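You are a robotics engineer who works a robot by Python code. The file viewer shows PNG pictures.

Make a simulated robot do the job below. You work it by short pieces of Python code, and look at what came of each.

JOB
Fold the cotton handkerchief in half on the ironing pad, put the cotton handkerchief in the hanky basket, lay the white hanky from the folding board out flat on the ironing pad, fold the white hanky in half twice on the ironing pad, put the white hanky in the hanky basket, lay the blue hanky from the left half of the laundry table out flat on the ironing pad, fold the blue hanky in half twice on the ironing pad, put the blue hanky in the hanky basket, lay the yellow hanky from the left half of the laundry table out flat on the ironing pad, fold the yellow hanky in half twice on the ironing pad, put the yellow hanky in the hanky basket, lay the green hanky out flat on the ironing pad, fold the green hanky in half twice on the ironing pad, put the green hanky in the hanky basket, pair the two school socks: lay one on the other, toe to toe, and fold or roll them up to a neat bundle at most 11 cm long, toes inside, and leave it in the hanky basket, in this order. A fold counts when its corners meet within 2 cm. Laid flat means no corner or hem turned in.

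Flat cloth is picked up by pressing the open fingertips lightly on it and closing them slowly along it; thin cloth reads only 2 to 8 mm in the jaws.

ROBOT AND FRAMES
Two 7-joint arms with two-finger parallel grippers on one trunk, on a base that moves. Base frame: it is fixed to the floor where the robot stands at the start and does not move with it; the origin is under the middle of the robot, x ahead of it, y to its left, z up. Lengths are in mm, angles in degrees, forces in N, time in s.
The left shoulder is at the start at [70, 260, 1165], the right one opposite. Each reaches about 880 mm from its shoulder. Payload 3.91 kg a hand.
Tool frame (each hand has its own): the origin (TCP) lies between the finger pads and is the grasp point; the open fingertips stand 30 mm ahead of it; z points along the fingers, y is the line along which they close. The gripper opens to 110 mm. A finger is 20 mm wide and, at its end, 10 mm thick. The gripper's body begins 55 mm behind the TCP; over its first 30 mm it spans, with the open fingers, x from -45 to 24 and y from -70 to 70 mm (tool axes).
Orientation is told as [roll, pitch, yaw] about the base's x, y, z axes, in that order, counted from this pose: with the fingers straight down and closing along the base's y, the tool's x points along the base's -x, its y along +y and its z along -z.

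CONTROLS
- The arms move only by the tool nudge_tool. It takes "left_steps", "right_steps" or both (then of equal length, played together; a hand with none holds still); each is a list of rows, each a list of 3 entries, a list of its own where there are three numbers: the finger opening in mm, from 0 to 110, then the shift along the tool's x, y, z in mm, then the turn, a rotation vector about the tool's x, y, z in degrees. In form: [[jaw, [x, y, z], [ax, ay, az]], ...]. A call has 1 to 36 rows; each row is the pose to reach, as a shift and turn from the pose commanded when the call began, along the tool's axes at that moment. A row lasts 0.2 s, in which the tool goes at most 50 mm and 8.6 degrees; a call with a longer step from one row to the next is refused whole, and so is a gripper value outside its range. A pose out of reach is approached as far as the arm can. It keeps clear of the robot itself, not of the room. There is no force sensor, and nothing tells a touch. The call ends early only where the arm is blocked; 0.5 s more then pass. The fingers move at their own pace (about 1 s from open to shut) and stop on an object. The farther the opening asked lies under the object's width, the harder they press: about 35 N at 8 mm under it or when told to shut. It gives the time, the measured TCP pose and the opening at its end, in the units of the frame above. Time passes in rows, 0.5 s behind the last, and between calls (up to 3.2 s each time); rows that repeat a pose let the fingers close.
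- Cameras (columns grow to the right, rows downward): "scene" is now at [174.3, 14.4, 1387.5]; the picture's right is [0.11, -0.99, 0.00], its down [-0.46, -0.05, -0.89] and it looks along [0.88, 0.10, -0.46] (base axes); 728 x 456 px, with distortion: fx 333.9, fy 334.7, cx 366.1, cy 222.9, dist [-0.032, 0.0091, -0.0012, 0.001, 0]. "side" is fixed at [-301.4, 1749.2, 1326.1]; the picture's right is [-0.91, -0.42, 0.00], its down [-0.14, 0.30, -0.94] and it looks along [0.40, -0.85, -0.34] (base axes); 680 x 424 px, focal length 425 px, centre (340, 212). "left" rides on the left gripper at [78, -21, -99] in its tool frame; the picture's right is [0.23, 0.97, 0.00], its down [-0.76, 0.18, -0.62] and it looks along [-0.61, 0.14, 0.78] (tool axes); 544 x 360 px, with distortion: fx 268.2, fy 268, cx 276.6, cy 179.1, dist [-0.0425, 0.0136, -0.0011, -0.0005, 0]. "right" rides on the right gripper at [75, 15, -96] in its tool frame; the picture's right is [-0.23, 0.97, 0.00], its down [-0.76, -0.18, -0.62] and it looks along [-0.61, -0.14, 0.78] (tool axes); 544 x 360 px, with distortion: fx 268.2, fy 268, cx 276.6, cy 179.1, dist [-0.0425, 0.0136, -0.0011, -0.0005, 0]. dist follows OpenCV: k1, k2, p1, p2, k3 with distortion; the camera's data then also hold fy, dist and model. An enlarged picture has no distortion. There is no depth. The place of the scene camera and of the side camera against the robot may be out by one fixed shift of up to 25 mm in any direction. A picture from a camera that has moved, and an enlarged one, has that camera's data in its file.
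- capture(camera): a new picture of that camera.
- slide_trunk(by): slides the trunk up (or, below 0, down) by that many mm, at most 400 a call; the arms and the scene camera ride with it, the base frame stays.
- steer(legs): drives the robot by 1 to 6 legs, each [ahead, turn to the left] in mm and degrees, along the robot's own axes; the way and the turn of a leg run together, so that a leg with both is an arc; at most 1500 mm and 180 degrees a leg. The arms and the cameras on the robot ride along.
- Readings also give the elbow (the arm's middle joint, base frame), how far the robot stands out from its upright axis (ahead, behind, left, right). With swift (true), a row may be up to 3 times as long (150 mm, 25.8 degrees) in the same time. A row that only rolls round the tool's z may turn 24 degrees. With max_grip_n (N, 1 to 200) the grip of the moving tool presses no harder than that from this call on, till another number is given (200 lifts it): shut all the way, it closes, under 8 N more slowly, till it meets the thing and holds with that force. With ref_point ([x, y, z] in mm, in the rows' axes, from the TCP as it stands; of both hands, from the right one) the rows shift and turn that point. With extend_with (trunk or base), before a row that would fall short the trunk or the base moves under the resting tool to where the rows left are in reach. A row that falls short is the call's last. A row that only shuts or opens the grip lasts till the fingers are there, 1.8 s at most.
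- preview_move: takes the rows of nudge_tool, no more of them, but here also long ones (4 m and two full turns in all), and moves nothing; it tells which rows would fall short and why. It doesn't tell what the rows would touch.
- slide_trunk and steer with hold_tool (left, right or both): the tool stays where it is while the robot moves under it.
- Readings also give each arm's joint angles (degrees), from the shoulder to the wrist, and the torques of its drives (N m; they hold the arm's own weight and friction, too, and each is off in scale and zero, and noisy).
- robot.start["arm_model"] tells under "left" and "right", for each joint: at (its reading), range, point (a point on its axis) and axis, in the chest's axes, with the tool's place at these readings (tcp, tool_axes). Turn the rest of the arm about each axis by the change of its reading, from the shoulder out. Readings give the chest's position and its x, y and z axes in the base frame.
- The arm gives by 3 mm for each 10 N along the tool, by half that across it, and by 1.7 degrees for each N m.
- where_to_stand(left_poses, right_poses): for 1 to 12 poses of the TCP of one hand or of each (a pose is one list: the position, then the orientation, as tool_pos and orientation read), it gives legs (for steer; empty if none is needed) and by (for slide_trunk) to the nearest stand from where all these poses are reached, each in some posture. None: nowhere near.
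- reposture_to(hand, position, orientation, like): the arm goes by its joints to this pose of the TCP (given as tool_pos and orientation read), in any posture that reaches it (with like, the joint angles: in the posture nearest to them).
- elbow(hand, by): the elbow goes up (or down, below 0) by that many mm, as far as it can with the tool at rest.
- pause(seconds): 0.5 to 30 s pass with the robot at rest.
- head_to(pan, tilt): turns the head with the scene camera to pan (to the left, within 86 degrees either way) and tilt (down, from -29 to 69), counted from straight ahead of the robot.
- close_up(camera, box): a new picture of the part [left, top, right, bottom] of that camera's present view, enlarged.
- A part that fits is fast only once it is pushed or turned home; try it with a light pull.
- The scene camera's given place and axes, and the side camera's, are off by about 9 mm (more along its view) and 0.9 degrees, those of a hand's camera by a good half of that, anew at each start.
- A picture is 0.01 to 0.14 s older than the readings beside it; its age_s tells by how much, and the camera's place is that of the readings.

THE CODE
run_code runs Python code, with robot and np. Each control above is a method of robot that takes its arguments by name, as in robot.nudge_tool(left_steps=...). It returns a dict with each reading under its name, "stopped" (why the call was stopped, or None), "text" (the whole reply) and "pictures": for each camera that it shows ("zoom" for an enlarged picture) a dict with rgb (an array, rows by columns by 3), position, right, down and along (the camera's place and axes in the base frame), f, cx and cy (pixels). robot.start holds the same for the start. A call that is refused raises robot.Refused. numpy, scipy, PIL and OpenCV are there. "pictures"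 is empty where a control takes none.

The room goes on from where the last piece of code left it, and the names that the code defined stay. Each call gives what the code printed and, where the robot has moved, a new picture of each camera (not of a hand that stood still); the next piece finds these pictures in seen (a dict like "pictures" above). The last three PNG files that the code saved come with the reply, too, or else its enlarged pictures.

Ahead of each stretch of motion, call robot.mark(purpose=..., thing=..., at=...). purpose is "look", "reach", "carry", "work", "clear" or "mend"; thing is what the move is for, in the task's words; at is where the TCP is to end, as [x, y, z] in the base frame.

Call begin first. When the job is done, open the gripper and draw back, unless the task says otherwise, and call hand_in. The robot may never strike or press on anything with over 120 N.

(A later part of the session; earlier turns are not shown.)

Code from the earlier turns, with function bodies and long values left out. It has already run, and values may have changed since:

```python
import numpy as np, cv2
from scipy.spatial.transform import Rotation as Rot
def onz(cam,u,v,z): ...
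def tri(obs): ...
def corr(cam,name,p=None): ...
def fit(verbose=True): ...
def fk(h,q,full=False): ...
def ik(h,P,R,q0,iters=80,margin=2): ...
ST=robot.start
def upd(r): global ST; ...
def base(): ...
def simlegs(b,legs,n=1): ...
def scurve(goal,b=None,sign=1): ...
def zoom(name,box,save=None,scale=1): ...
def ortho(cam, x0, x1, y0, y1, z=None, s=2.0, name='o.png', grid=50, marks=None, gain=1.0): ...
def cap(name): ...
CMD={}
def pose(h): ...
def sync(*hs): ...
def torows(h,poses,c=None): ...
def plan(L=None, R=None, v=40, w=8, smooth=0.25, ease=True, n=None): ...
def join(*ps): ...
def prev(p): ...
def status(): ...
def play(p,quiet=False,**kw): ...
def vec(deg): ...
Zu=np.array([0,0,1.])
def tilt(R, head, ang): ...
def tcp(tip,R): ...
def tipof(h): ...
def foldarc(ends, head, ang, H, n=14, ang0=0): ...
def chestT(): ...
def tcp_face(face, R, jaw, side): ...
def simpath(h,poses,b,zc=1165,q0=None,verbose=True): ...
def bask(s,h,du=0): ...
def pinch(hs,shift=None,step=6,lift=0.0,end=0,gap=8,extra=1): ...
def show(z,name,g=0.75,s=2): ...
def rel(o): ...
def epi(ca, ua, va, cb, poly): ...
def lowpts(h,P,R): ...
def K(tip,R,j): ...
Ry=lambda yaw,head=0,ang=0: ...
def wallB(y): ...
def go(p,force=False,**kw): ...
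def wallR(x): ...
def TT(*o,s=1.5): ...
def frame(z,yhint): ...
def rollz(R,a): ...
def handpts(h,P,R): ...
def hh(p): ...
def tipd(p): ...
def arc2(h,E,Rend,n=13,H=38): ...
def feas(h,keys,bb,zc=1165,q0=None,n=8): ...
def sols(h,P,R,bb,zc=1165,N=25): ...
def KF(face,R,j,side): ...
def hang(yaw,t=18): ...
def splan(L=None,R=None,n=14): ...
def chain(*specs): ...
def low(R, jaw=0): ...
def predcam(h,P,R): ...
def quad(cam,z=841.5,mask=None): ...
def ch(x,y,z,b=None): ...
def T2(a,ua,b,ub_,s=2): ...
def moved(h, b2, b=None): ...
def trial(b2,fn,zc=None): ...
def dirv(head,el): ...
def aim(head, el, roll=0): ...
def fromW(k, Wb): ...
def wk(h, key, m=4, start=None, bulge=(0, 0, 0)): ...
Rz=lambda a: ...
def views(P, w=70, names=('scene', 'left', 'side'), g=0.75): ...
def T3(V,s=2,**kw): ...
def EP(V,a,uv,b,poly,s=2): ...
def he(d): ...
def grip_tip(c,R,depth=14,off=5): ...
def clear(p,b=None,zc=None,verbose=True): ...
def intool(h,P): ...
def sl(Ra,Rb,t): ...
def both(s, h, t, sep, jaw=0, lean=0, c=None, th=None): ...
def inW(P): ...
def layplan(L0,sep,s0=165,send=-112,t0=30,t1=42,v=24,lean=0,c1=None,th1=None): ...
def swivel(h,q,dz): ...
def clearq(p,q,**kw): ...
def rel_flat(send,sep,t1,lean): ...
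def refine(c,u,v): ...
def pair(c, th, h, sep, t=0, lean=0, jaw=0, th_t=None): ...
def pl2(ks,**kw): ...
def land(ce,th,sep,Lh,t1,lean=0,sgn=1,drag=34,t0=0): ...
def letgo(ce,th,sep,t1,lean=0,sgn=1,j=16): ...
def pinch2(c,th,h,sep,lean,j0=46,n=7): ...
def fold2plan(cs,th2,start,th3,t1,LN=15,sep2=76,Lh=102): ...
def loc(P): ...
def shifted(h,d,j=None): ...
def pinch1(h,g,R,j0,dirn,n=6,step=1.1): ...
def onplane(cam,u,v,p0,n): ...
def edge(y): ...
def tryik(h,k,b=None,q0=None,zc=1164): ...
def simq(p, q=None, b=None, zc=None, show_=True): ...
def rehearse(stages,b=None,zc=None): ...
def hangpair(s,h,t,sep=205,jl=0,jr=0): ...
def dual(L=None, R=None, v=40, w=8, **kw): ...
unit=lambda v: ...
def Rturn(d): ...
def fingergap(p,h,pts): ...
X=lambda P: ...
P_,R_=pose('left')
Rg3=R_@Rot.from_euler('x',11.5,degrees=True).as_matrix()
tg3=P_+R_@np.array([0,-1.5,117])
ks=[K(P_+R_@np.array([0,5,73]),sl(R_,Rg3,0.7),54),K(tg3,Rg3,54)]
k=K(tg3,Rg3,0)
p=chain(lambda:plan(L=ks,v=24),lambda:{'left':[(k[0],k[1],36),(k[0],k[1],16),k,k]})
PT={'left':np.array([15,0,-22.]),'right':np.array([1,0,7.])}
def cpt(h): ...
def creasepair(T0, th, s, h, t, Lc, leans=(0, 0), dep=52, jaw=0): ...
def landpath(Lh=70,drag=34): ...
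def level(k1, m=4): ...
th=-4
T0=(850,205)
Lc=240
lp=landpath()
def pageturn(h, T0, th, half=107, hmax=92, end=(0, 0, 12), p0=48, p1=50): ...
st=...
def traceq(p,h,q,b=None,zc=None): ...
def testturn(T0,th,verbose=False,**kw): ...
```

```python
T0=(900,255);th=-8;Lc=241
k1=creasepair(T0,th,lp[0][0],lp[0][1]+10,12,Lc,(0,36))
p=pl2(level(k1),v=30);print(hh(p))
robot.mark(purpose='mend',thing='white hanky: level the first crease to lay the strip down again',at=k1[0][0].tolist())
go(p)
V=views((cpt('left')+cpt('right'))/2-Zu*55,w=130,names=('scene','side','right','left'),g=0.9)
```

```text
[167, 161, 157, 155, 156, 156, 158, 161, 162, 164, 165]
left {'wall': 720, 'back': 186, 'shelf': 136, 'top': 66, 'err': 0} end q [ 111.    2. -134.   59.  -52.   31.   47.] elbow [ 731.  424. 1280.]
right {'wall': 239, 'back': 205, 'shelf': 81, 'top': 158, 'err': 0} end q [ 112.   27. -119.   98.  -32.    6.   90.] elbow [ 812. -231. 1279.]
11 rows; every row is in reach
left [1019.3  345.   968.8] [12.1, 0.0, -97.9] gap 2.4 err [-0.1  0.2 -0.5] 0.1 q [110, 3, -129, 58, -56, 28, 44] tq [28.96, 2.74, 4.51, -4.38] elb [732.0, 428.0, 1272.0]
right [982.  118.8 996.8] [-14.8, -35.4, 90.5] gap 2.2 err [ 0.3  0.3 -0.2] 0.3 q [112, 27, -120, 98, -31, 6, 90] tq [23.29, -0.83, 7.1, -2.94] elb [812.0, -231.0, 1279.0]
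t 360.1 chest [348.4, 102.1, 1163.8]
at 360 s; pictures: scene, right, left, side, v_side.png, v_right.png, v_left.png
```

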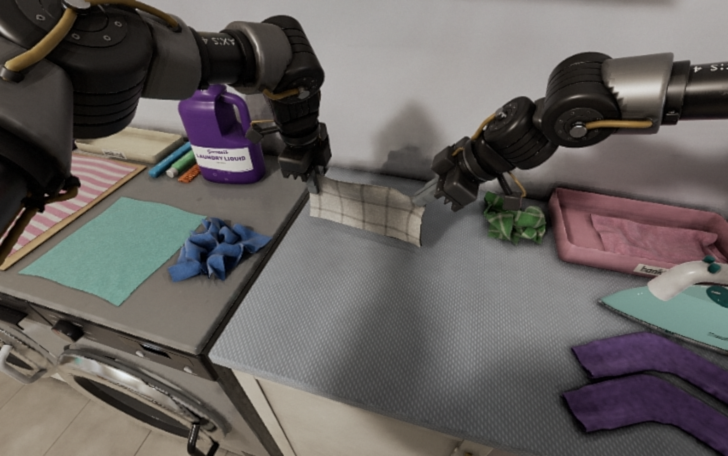

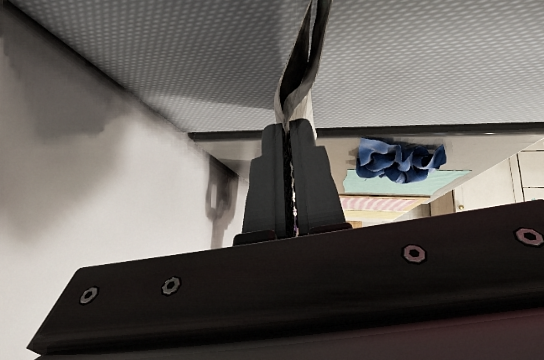

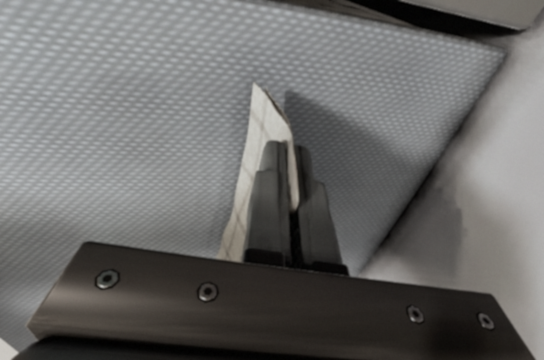

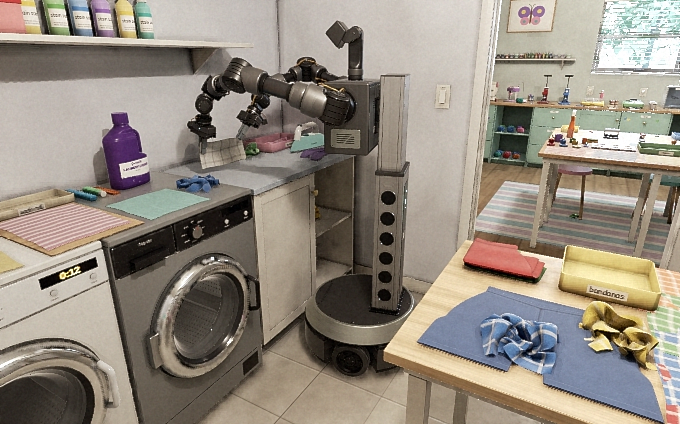

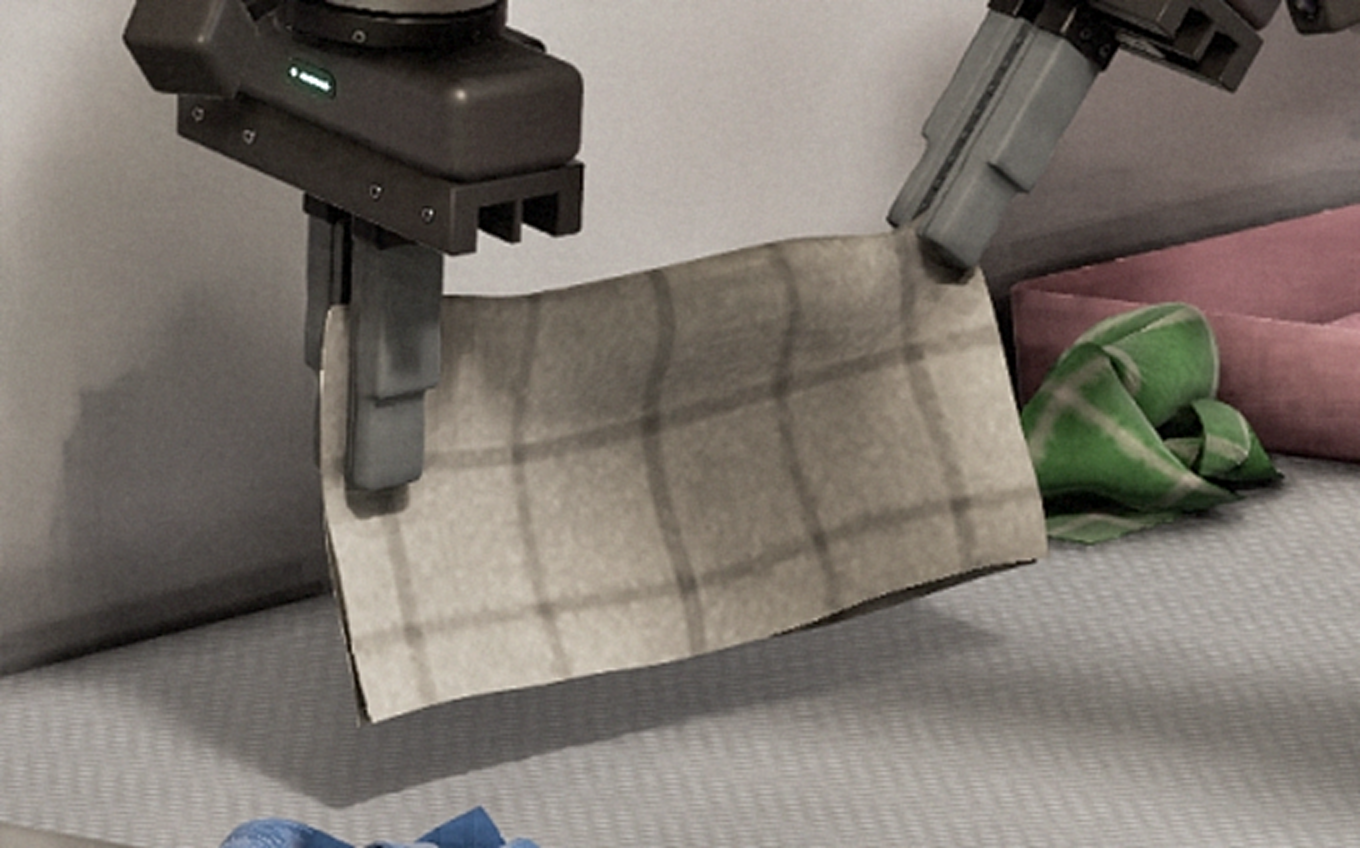

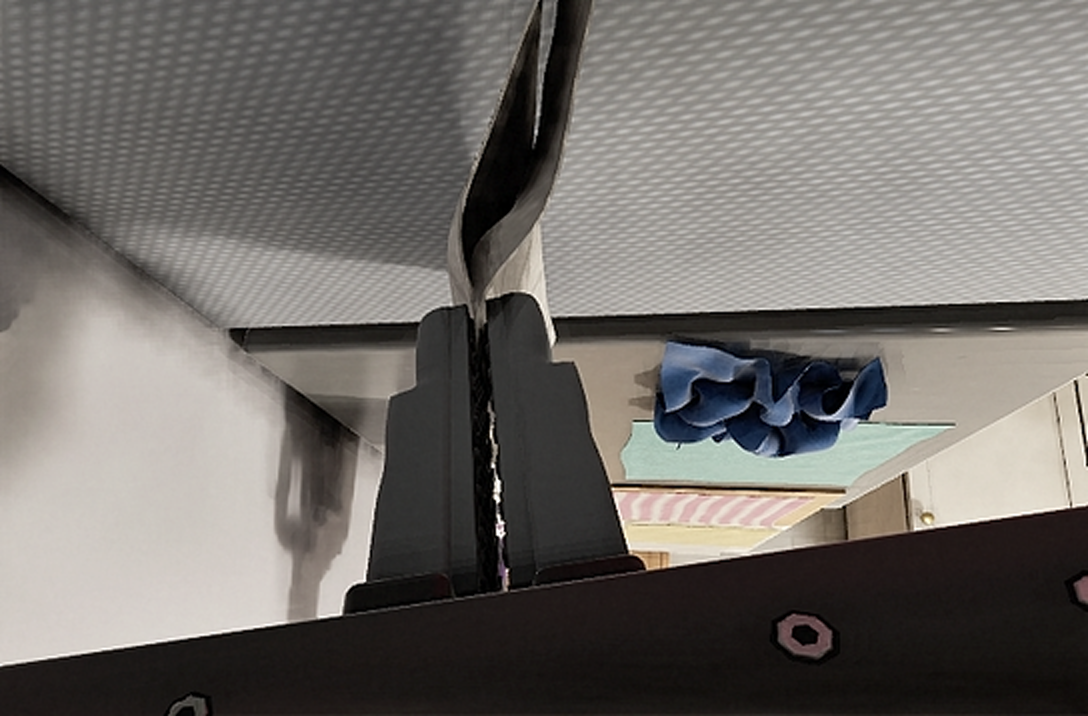

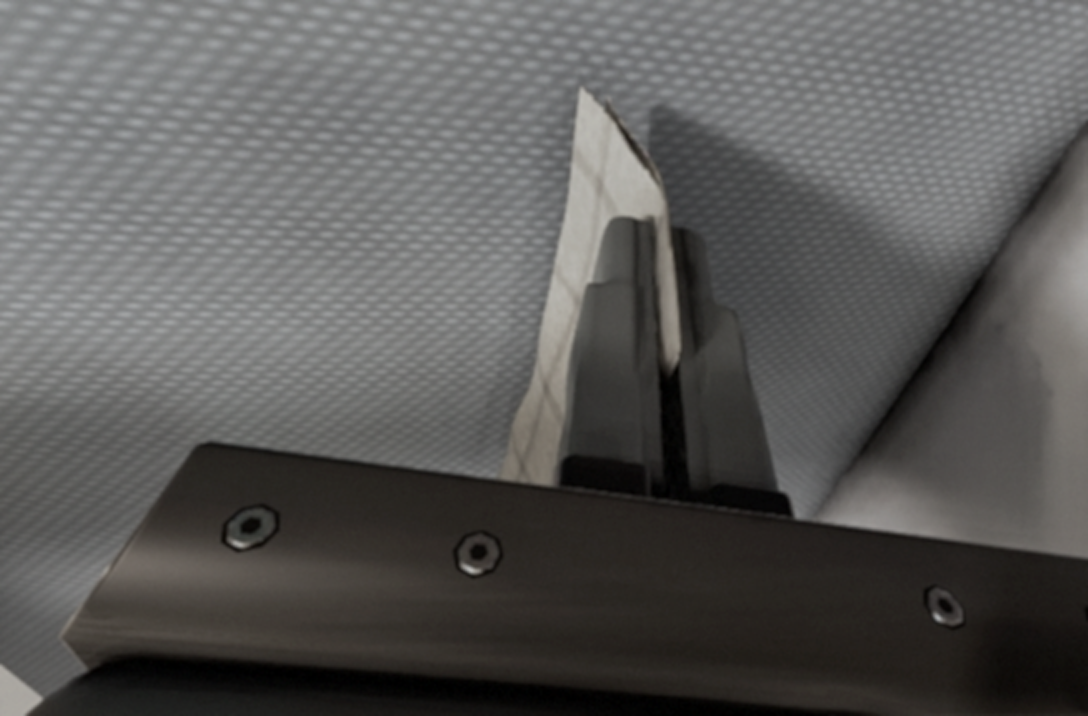

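```python
Lc=245;u=vec(th);v=vec(th+90)
def relside(h,th,j=14,back=6):
    sg=1 if h=='left' else -1;v=vec(th+90)*sg;P,R=CMD[h];f=R[:,2]
    return {h:[(P,R,j),(P+v*10-f*back*0.3,R,j),(P+v*24-f*back*0.7,R,j),(P+v*42-f*back+Zu*3,R,j)]}
Rw=Ry(115,70,12)
p=chain(lambda:pl2([creasepair(T0,th,s,h,13+29*f,Lc,(0,36)) for s,h,f in lp],v=20),lambda:relside('right',th),
        lambda:plan(R=[K((868,60,905),sl(CMD['right'][1],Rw,0.45),24),K((885,-5,935),Rw,40)],v=34))
print(hh(p));simq(p)
robot.mark(purpose='work',thing='white hanky: lay the first fold down on the ironing pad',at=p['left'][-1][0].tolist())
go(p)
V=views(np.array([915,255,845.]),w=120,names=('scene','side','left'),g=0.9)
```

```text
[168, 169, 169, 169, 169, 169, 169, 169, 169, 169, 169, 169, 179, 193, 211, 220, 236, 252, 267, 280, 290, 294]
   right margin [45, 39, 13, 9, 40, 50, 79] err 0.3
   left margin [61, 27, 18, 29, 29, 75, 115] err 0.3
right {'wall': 207, 'back': 207, 'shelf': 150, 'top': 25, 'err': 0} end q [ 125.   29. -134.  115.  -44.   13.   68.] elbow [ 778. -254. 1341.]
left {'wall': 826, 'back': 189, 'shelf': 141, 'top': 12, 'err': 0} end q [ 102.   29. -128.  115.  -34.  -40.   54.] elbow [ 680.  588. 1214.]
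22 rows; every row is in reach
left [894.6 364.8 872.9] [42.1, 0.2, -98.0] gap 2.6 err [-0.5  0.6  0.6] 0.2 q [99, 31, -124, 115, -36, -41, 53] tq [21.85, -0.82, 7.42, 0.12] elb [676.0, 596.0, 1202.0]
right [882.4 -10.9 965.1] [-8.7, -8.6, 115.7] gap 40.2 err [-0.5 -0.   0.8] 0.2 q [121, 32, -127, 115, -50, 12, 66] tq [19.03, -3.62, 6.4, -2.5] elb [784.0, -267.0, 1321.0]
t 365.3 chest [348.1, 102.2, 1164.5]
at 365 s; pictures: scene, right, left, side, v_scene.png, v_side.png, v_left.png
```

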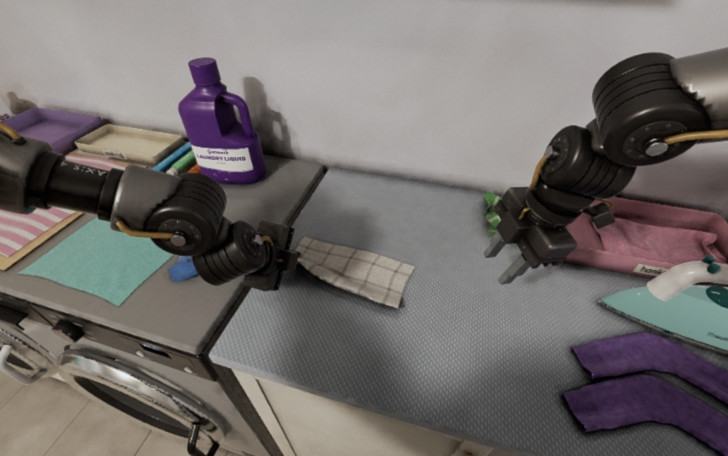

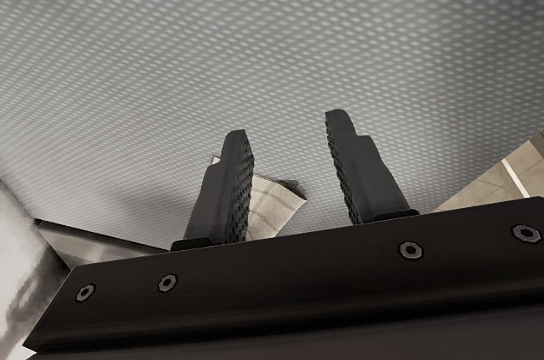

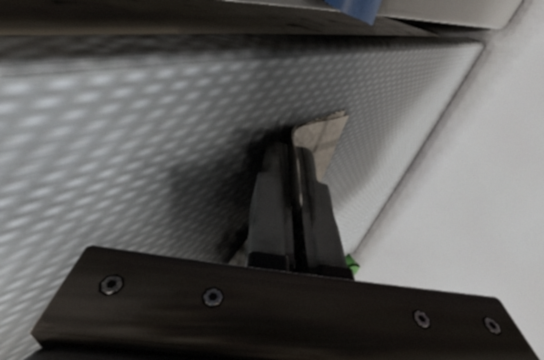

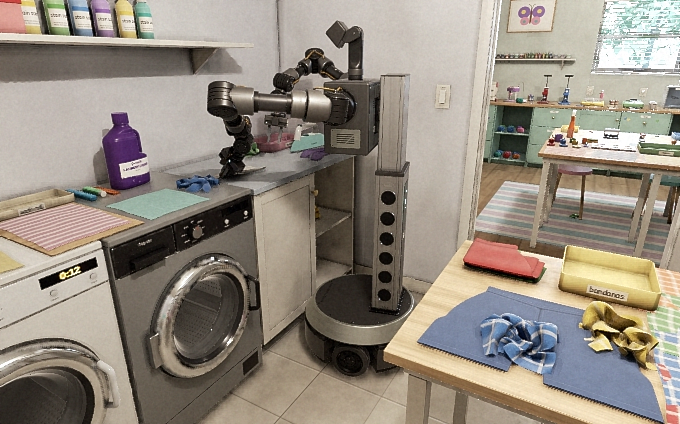

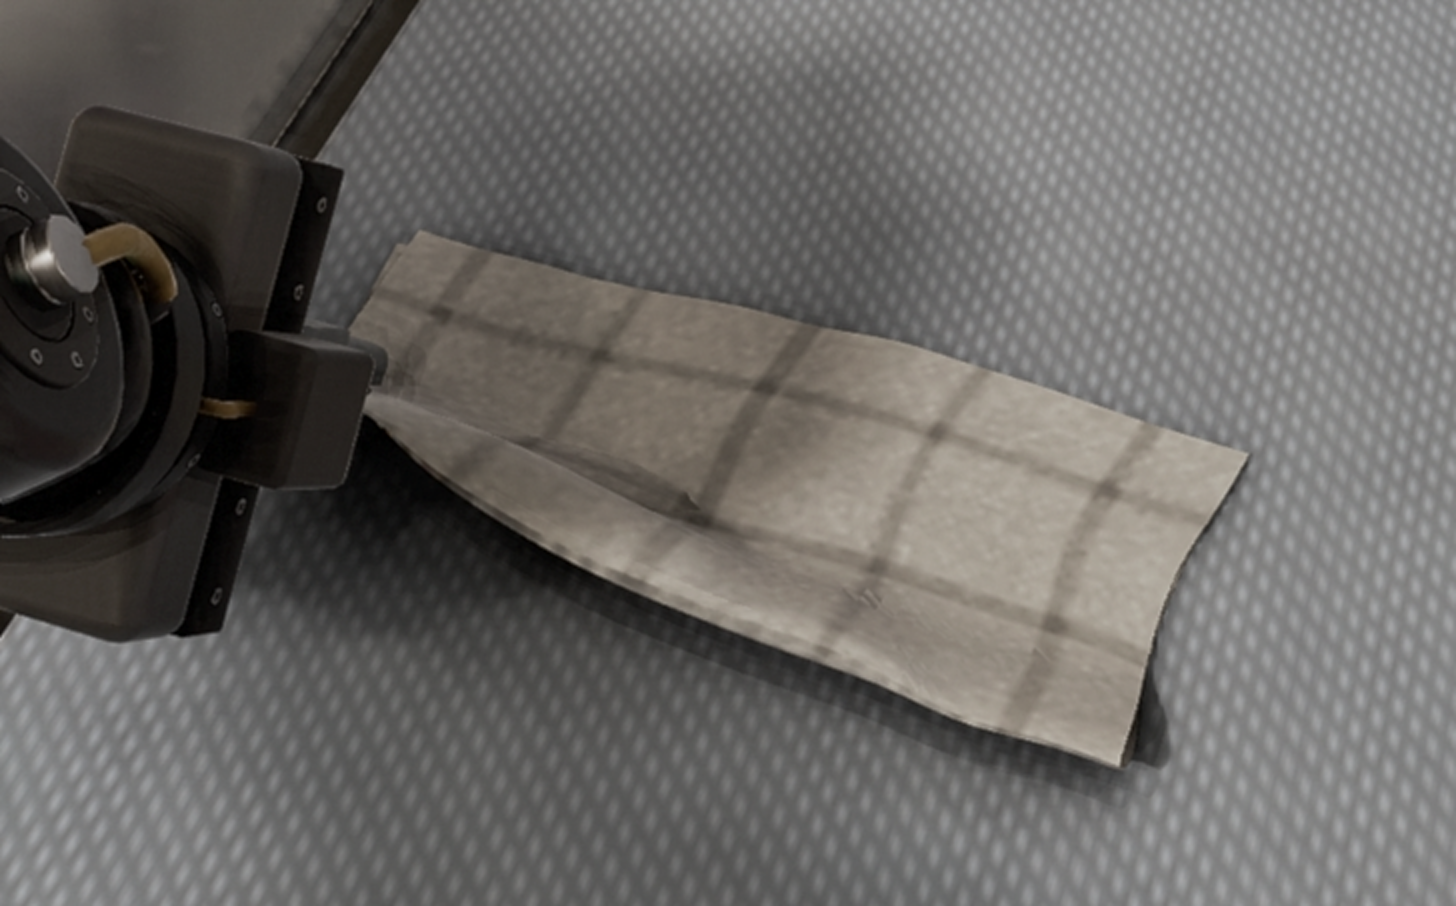

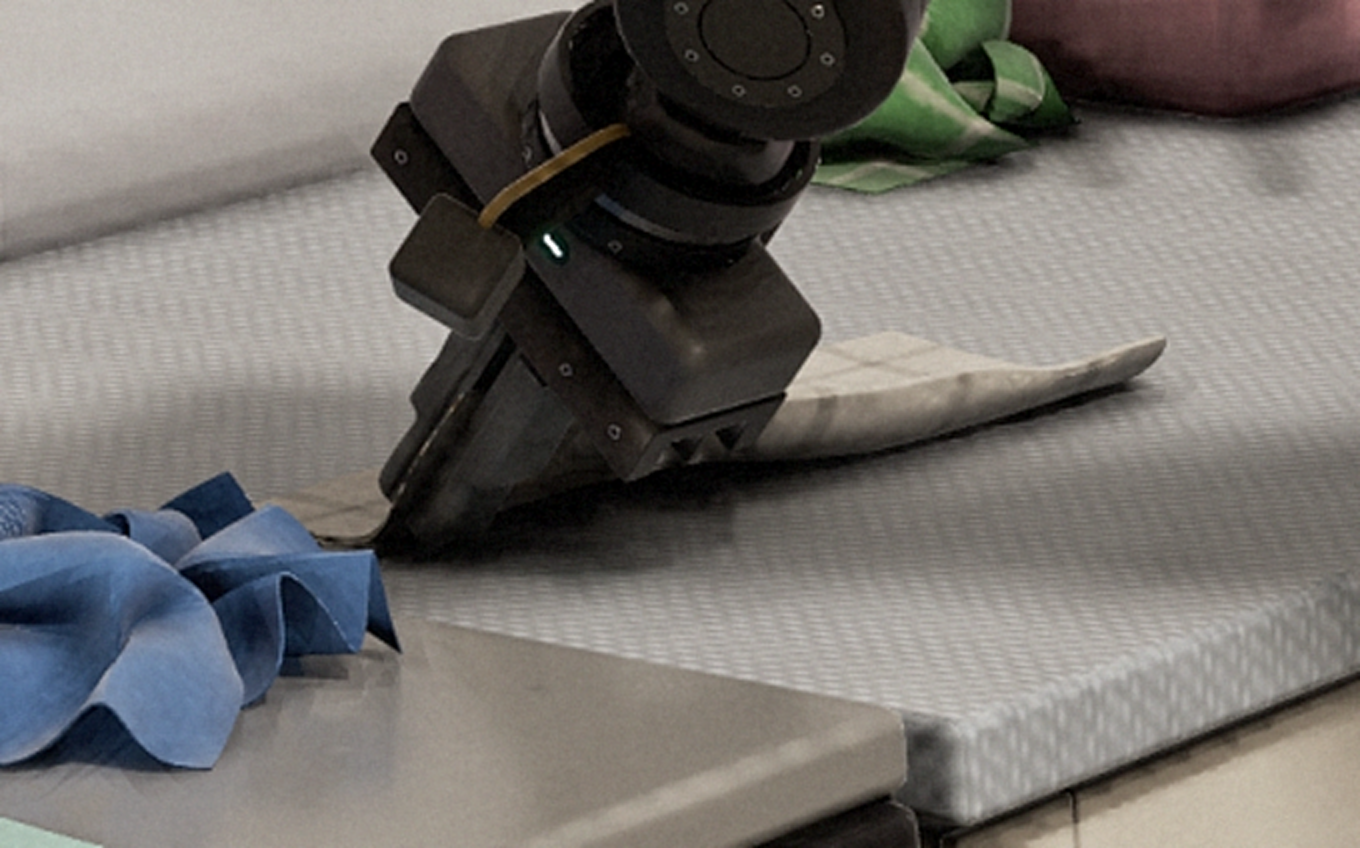

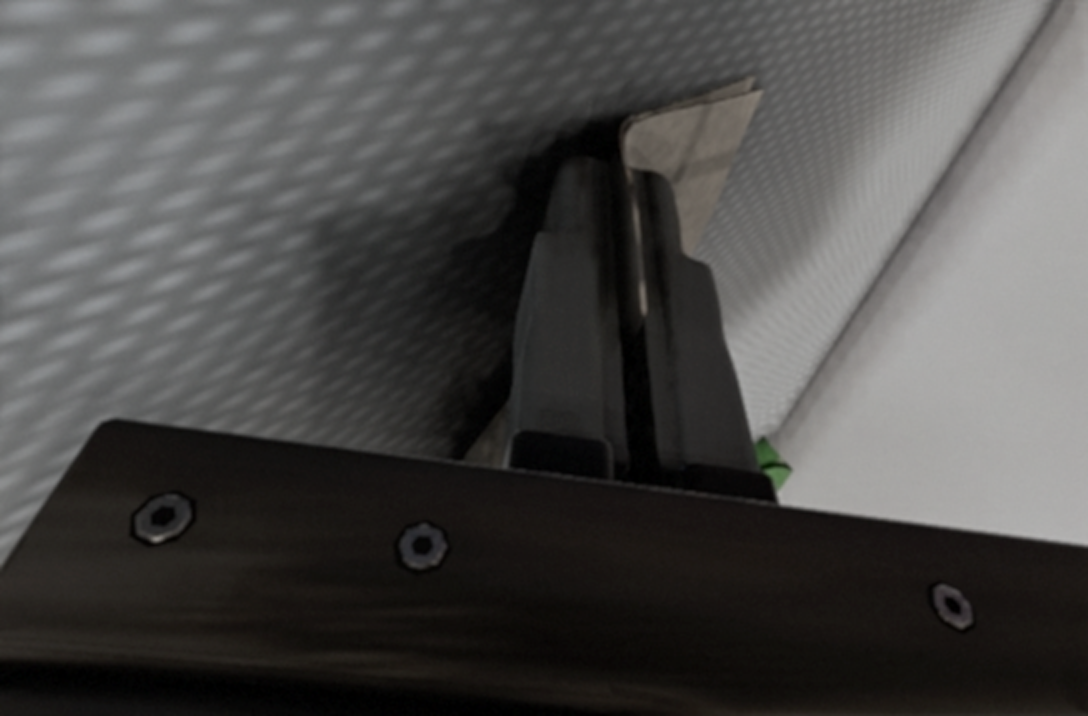

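```python
Ar=onz(V['scene'],1248/2,455/2,844);Al=onz(V['scene'],420/2,231/2,844);Al2=onz(V['scene'],399/2,244/2,842)
Mr=T3(V,scene=(1120,768),side=(1166,340))
print(Ar.round(1),Al.round(1),Al2.round(1),Mr,he(Al-Ar),he(Ar-Mr[0]),'left tip',tipof('left').round(1))
print('50 line at right hem',onz(V['scene'],1147/2,662/2,848).round(1))
for nm,P in(('Ar',Ar),('Al',Al),('Al2',Al2),('Mr',Mr[0]),('tip',tipof('left'))):
    d=P-np.array([T0[0],T0[1],840]);print(nm,round(d@u,1),round(d@v,1),round(d[2],1))
z=corr(zoom('right',[190,130,330,250]),'right');show(z,'v_right.png',0.9,2)
```

```text
[941.6 122.5 844. ] [980.  363.5 844. ] [975.7 368.6 842. ] (array([832.4, 145.1, 855.7]), [1.1, 1.1]) (81, 0, 244) (-12, -6, 112) left tip [915.  361.5 850. ]
50 line at right hem [867.5 141.7 848. ]
Ar 59.7 -125.4 4.0
Al 64.1 118.6 4.0
Al2 59.1 123.0 2.0
Mr -51.6 -118.2 15.7
tip -0.0 107.5 10.0
at 365 s; pictures: v_right.png
```

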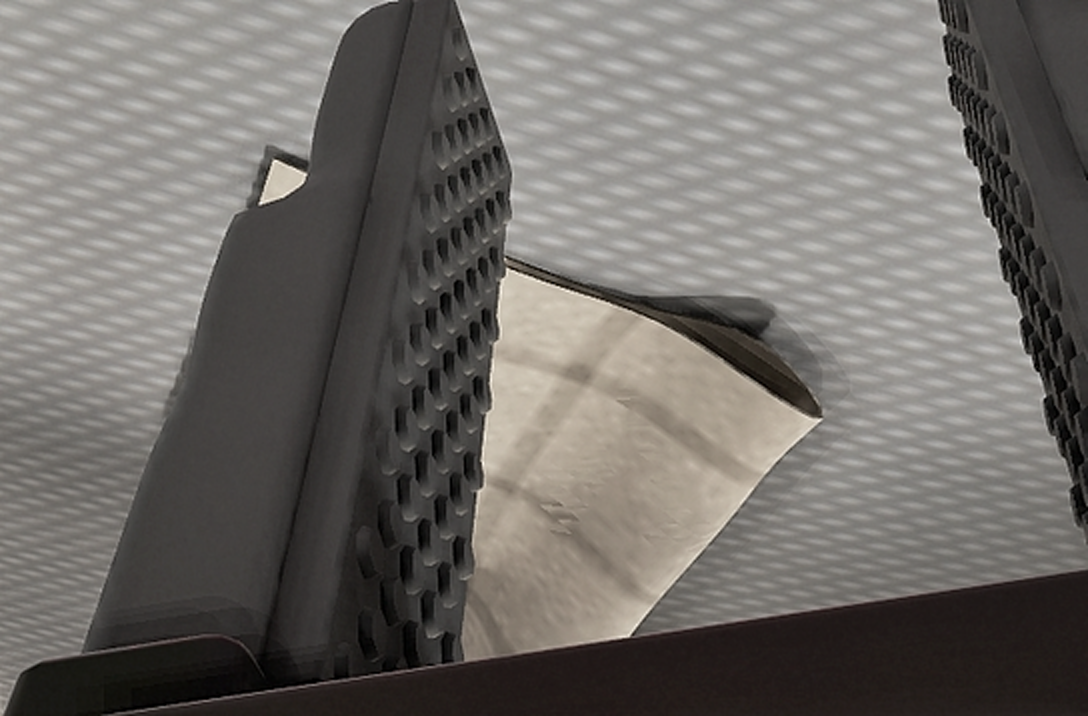

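```python
ks=pageturn('left',T0,th,half=108,hmax=92,end=(-1.5,3.5,13))
p=plan(L=ks[:4],v=30,w=8.2);print(hh(p));simq(p)
robot.mark(purpose='work',thing='white hanky: second fold',at=ks[-1][0].tolist())
go(p)
V=views(np.array([905,205,875.]),w=110,names=('scene','side','right'),g=0.9)
```

```text
[290, 282, 276, 267, 256, 246, 237, 227, 217, 209, 201, 195, 189, 184, 177, 156, 141, 134]
   left margin [64, 17, 15, 18, 8, 42, 123] err 0.5
left {'wall': 668, 'back': 357, 'shelf': 263, 'top': 15, 'err': 0} end q [ 106.   -6. -126.  122.  -75.  -62.   -9.] elbow [ 743.  367. 1248.]
18 rows; every row is in reach
left [865.2 206.  929.8] [-46.8, 43.1, 114.4] gap 2.4 err [-0.4  0.7 -0.6] 0.3 q [105, -6, -126, 122, -75, -62, -10] tq [21.05, 1.46, 5.29, 0.54] elb [744.0, 372.0, 1245.0]
right [882.7 -10.6 964.4] [-8.7, -8.6, 115.7] gap 40.2 err [-0.2  0.3  0.1] 0.2 q [121, 32, -127, 115, -50, 11, 66] tq [19.56, -3.08, 6.15, -2.83] elb [784.0, -267.0, 1321.0]
t 369.4 chest [348.4, 102.2, 1164.1]
at 370 s; pictures: scene, left, side, v_scene.png, v_side.png, v_right.png
```

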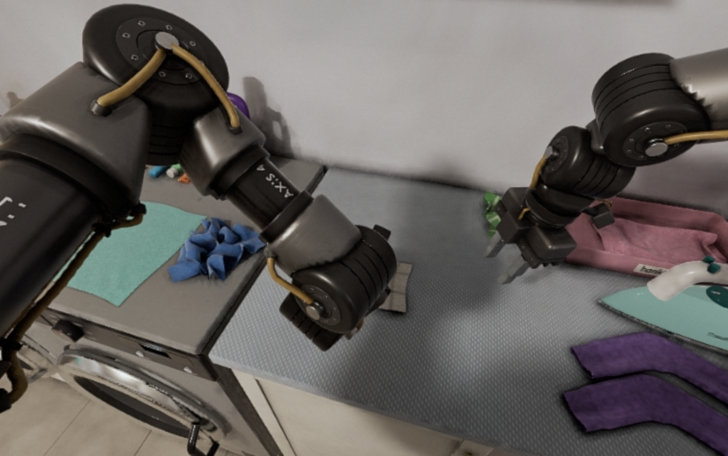

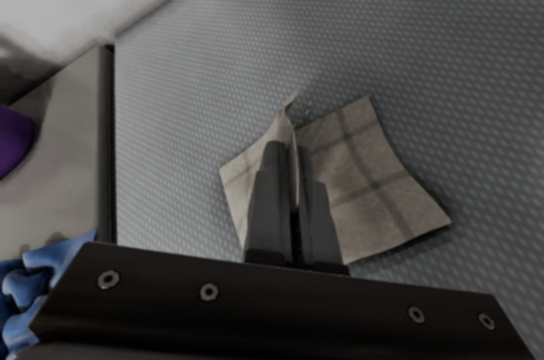

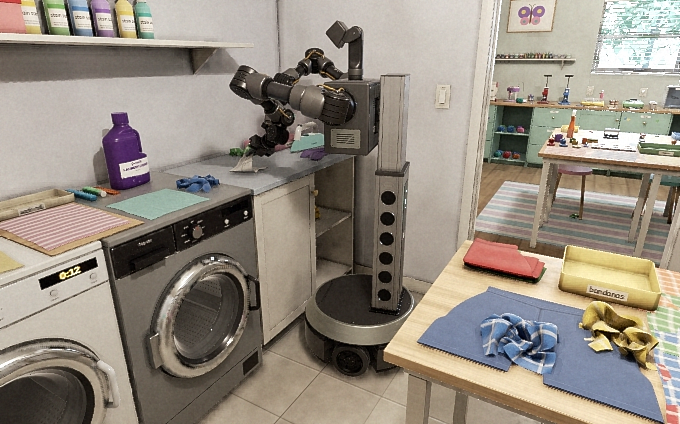

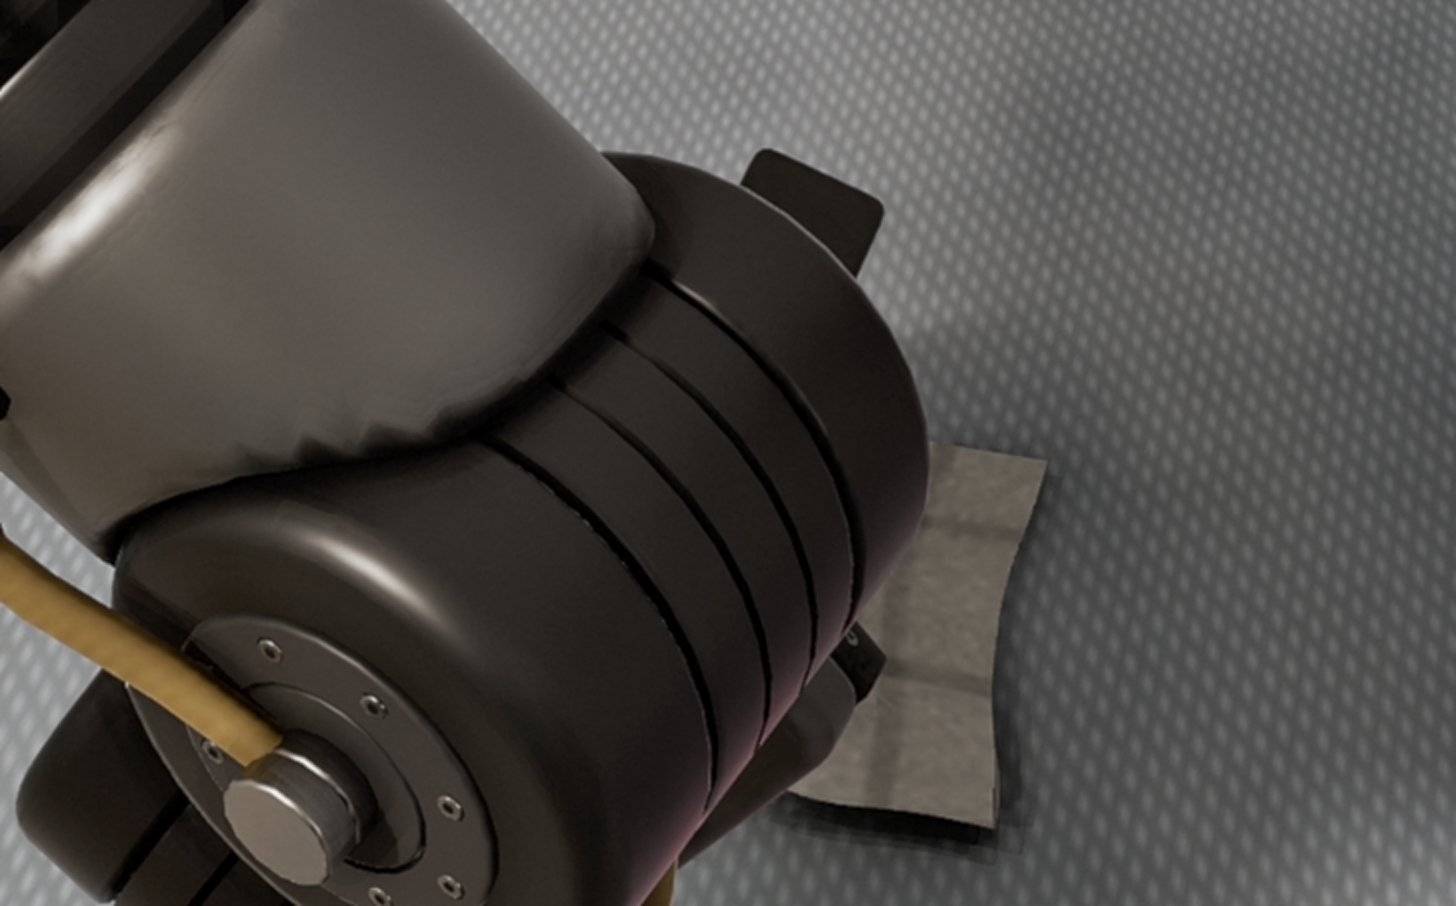

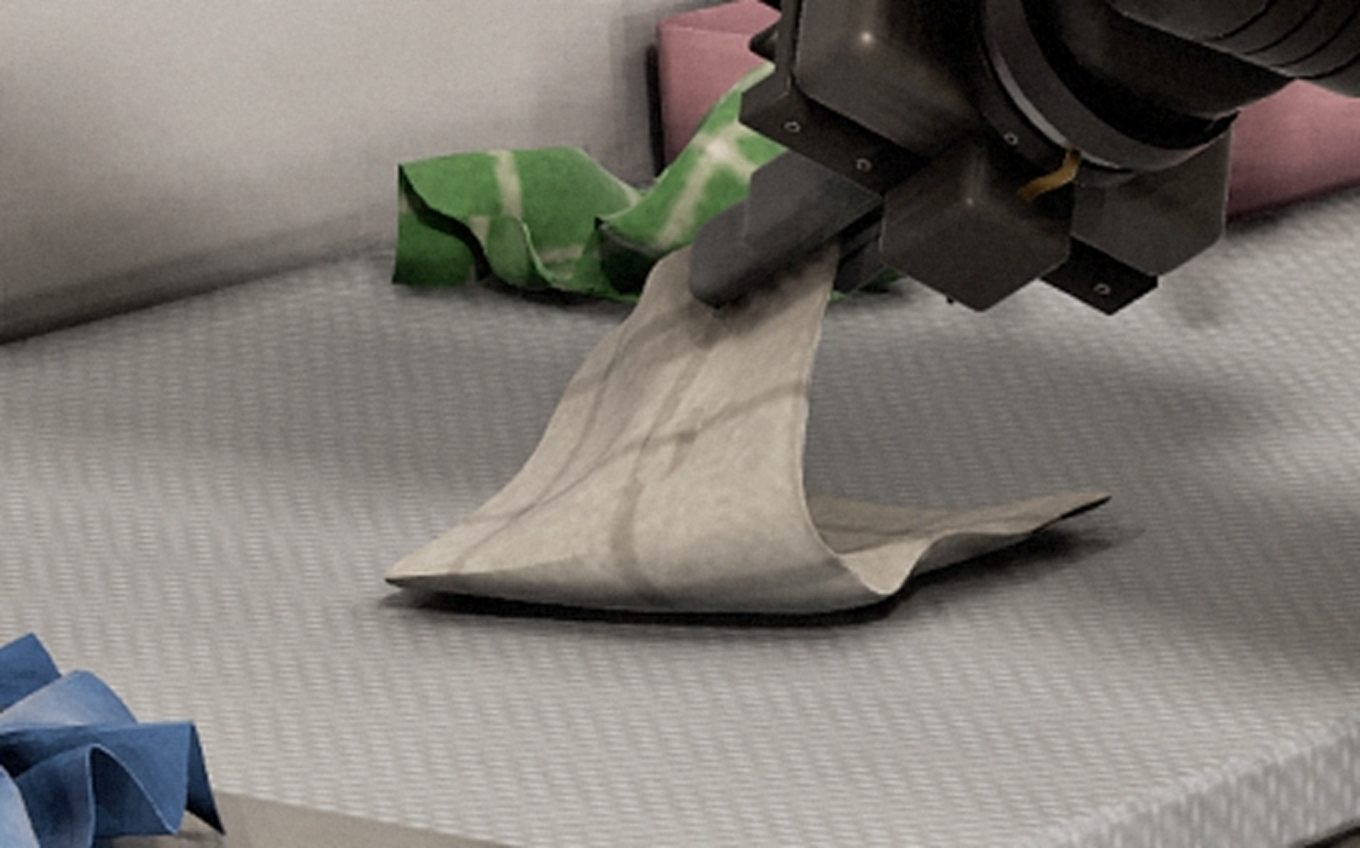

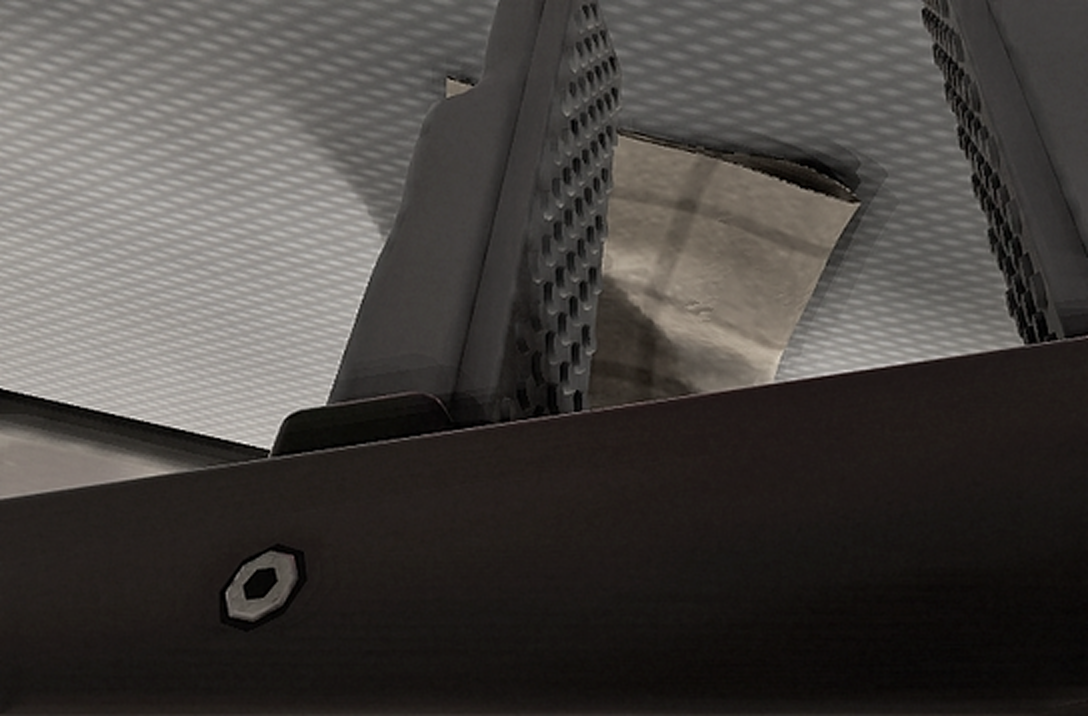

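```python
Ar=onz(V['scene'],1047/2,461/2,844);Mr=T3(V,scene=(995,828),side=(1109,497));print(Ar.round(1),Mr,he(Ar-Mr[0]))
cl_=cap('left');print('by left cam',onz(cl_,369,97,844).round(1),tri([(cl_,451,223),(V['scene'],995/2,828/2)]))
print('E',tri([(cl_,219,168),(V['side'],387/2,580/2)]))
z=corr(zoom('left',[215,70,465,235]),'left');show(z,'v_left.png',0.8,2);V['left']=z
```

```text
[945.3 127.9 844. ] (array([830.7, 131. , 850.1]), [1.2, 1.2]) (-2, -3, 115)
by left cam [943.  127.9 844. ] (array([830.3, 130.6, 848.7]), [0.0, 0.0])
E (array([951. , 270.6, 848.1]), [0.3, 0.3])
at 370 s; pictures: v_left.png
```

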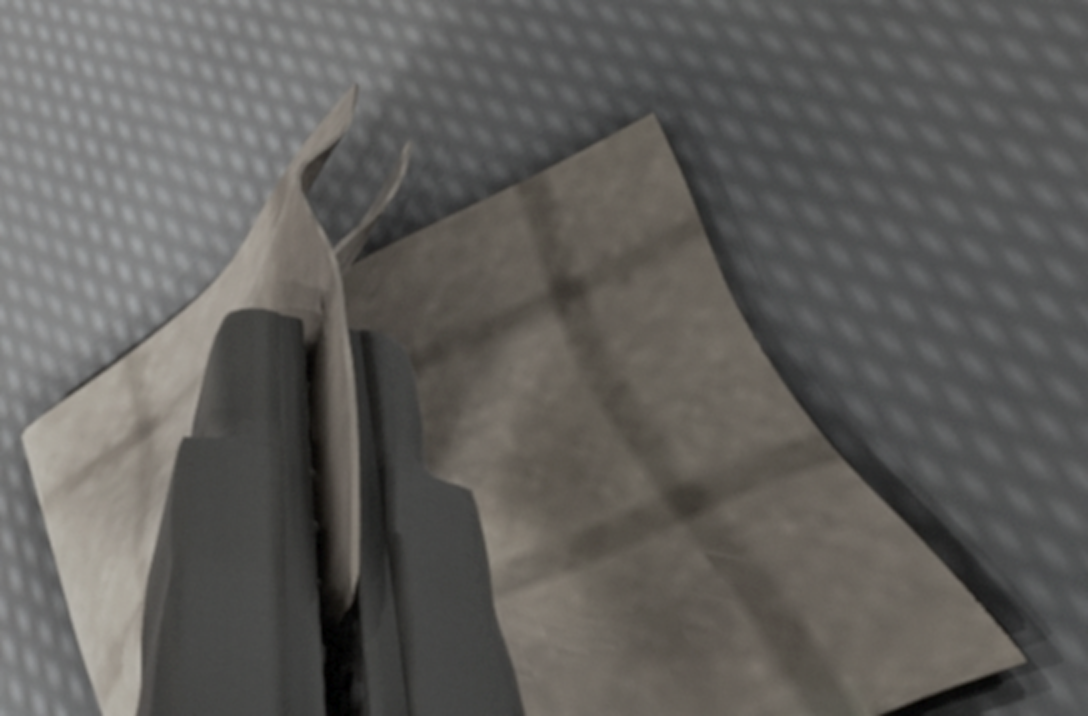

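```python
th2=-3
ks=[K((896,170,898),aim(th2-3,-28,64),0),K((897,150,877),aim(th2,-34,84),0),K((883,144,855),aim(th2,-40,90),0)]
p=plan(L=ks,v=18,w=7);print(hh(p));simq(p)
go(p)
V=views(np.array([895,190,850.]),w=90,names=('scene','side'),g=0.9)
z=corr(zoom('left',[200,70,420,215]),'left');show(z,'v_left.png',0.7,2);V['left']=z
```

```text
[125, 109, 96, 84, 73, 64, 59, 62, 64]
   left margin [65, 5, 17, 23, 5, 53, 111] err 0.5
left {'wall': 576, 'back': 382, 'shelf': 263, 'top': 12, 'err': 0} end q [ 104.  -18. -129.  109.  -67.  -46.  -61.] elbow [ 738.  290. 1232.]
9 rows; every row is in reach
left [860.4 146.2 874.4] [-50.0, 0.0, 87.0] gap 2.4 err [0.3 1.  0.1] 0.0 q [101, -16, -125, 109, -71, -48, -63] tq [20.62, 2.68, 5.58, -0.08] elb [743.0, 306.0, 1217.0]
right [882.8 -10.5 964.4] [-8.7, -8.6, 115.7] gap 40.2 err [-0.1  0.4  0.1] 0.2 q [121, 32, -127, 115, -50, 11, 66] tq [19.86, -2.99, 6.29, -3.04] elb [784.0, -267.0, 1321.0]
t 371.9 chest [348.5, 102.4, 1163.8]
at 372 s; pictures: scene, left, side, v_scene.png, v_side.png, v_left.png
```

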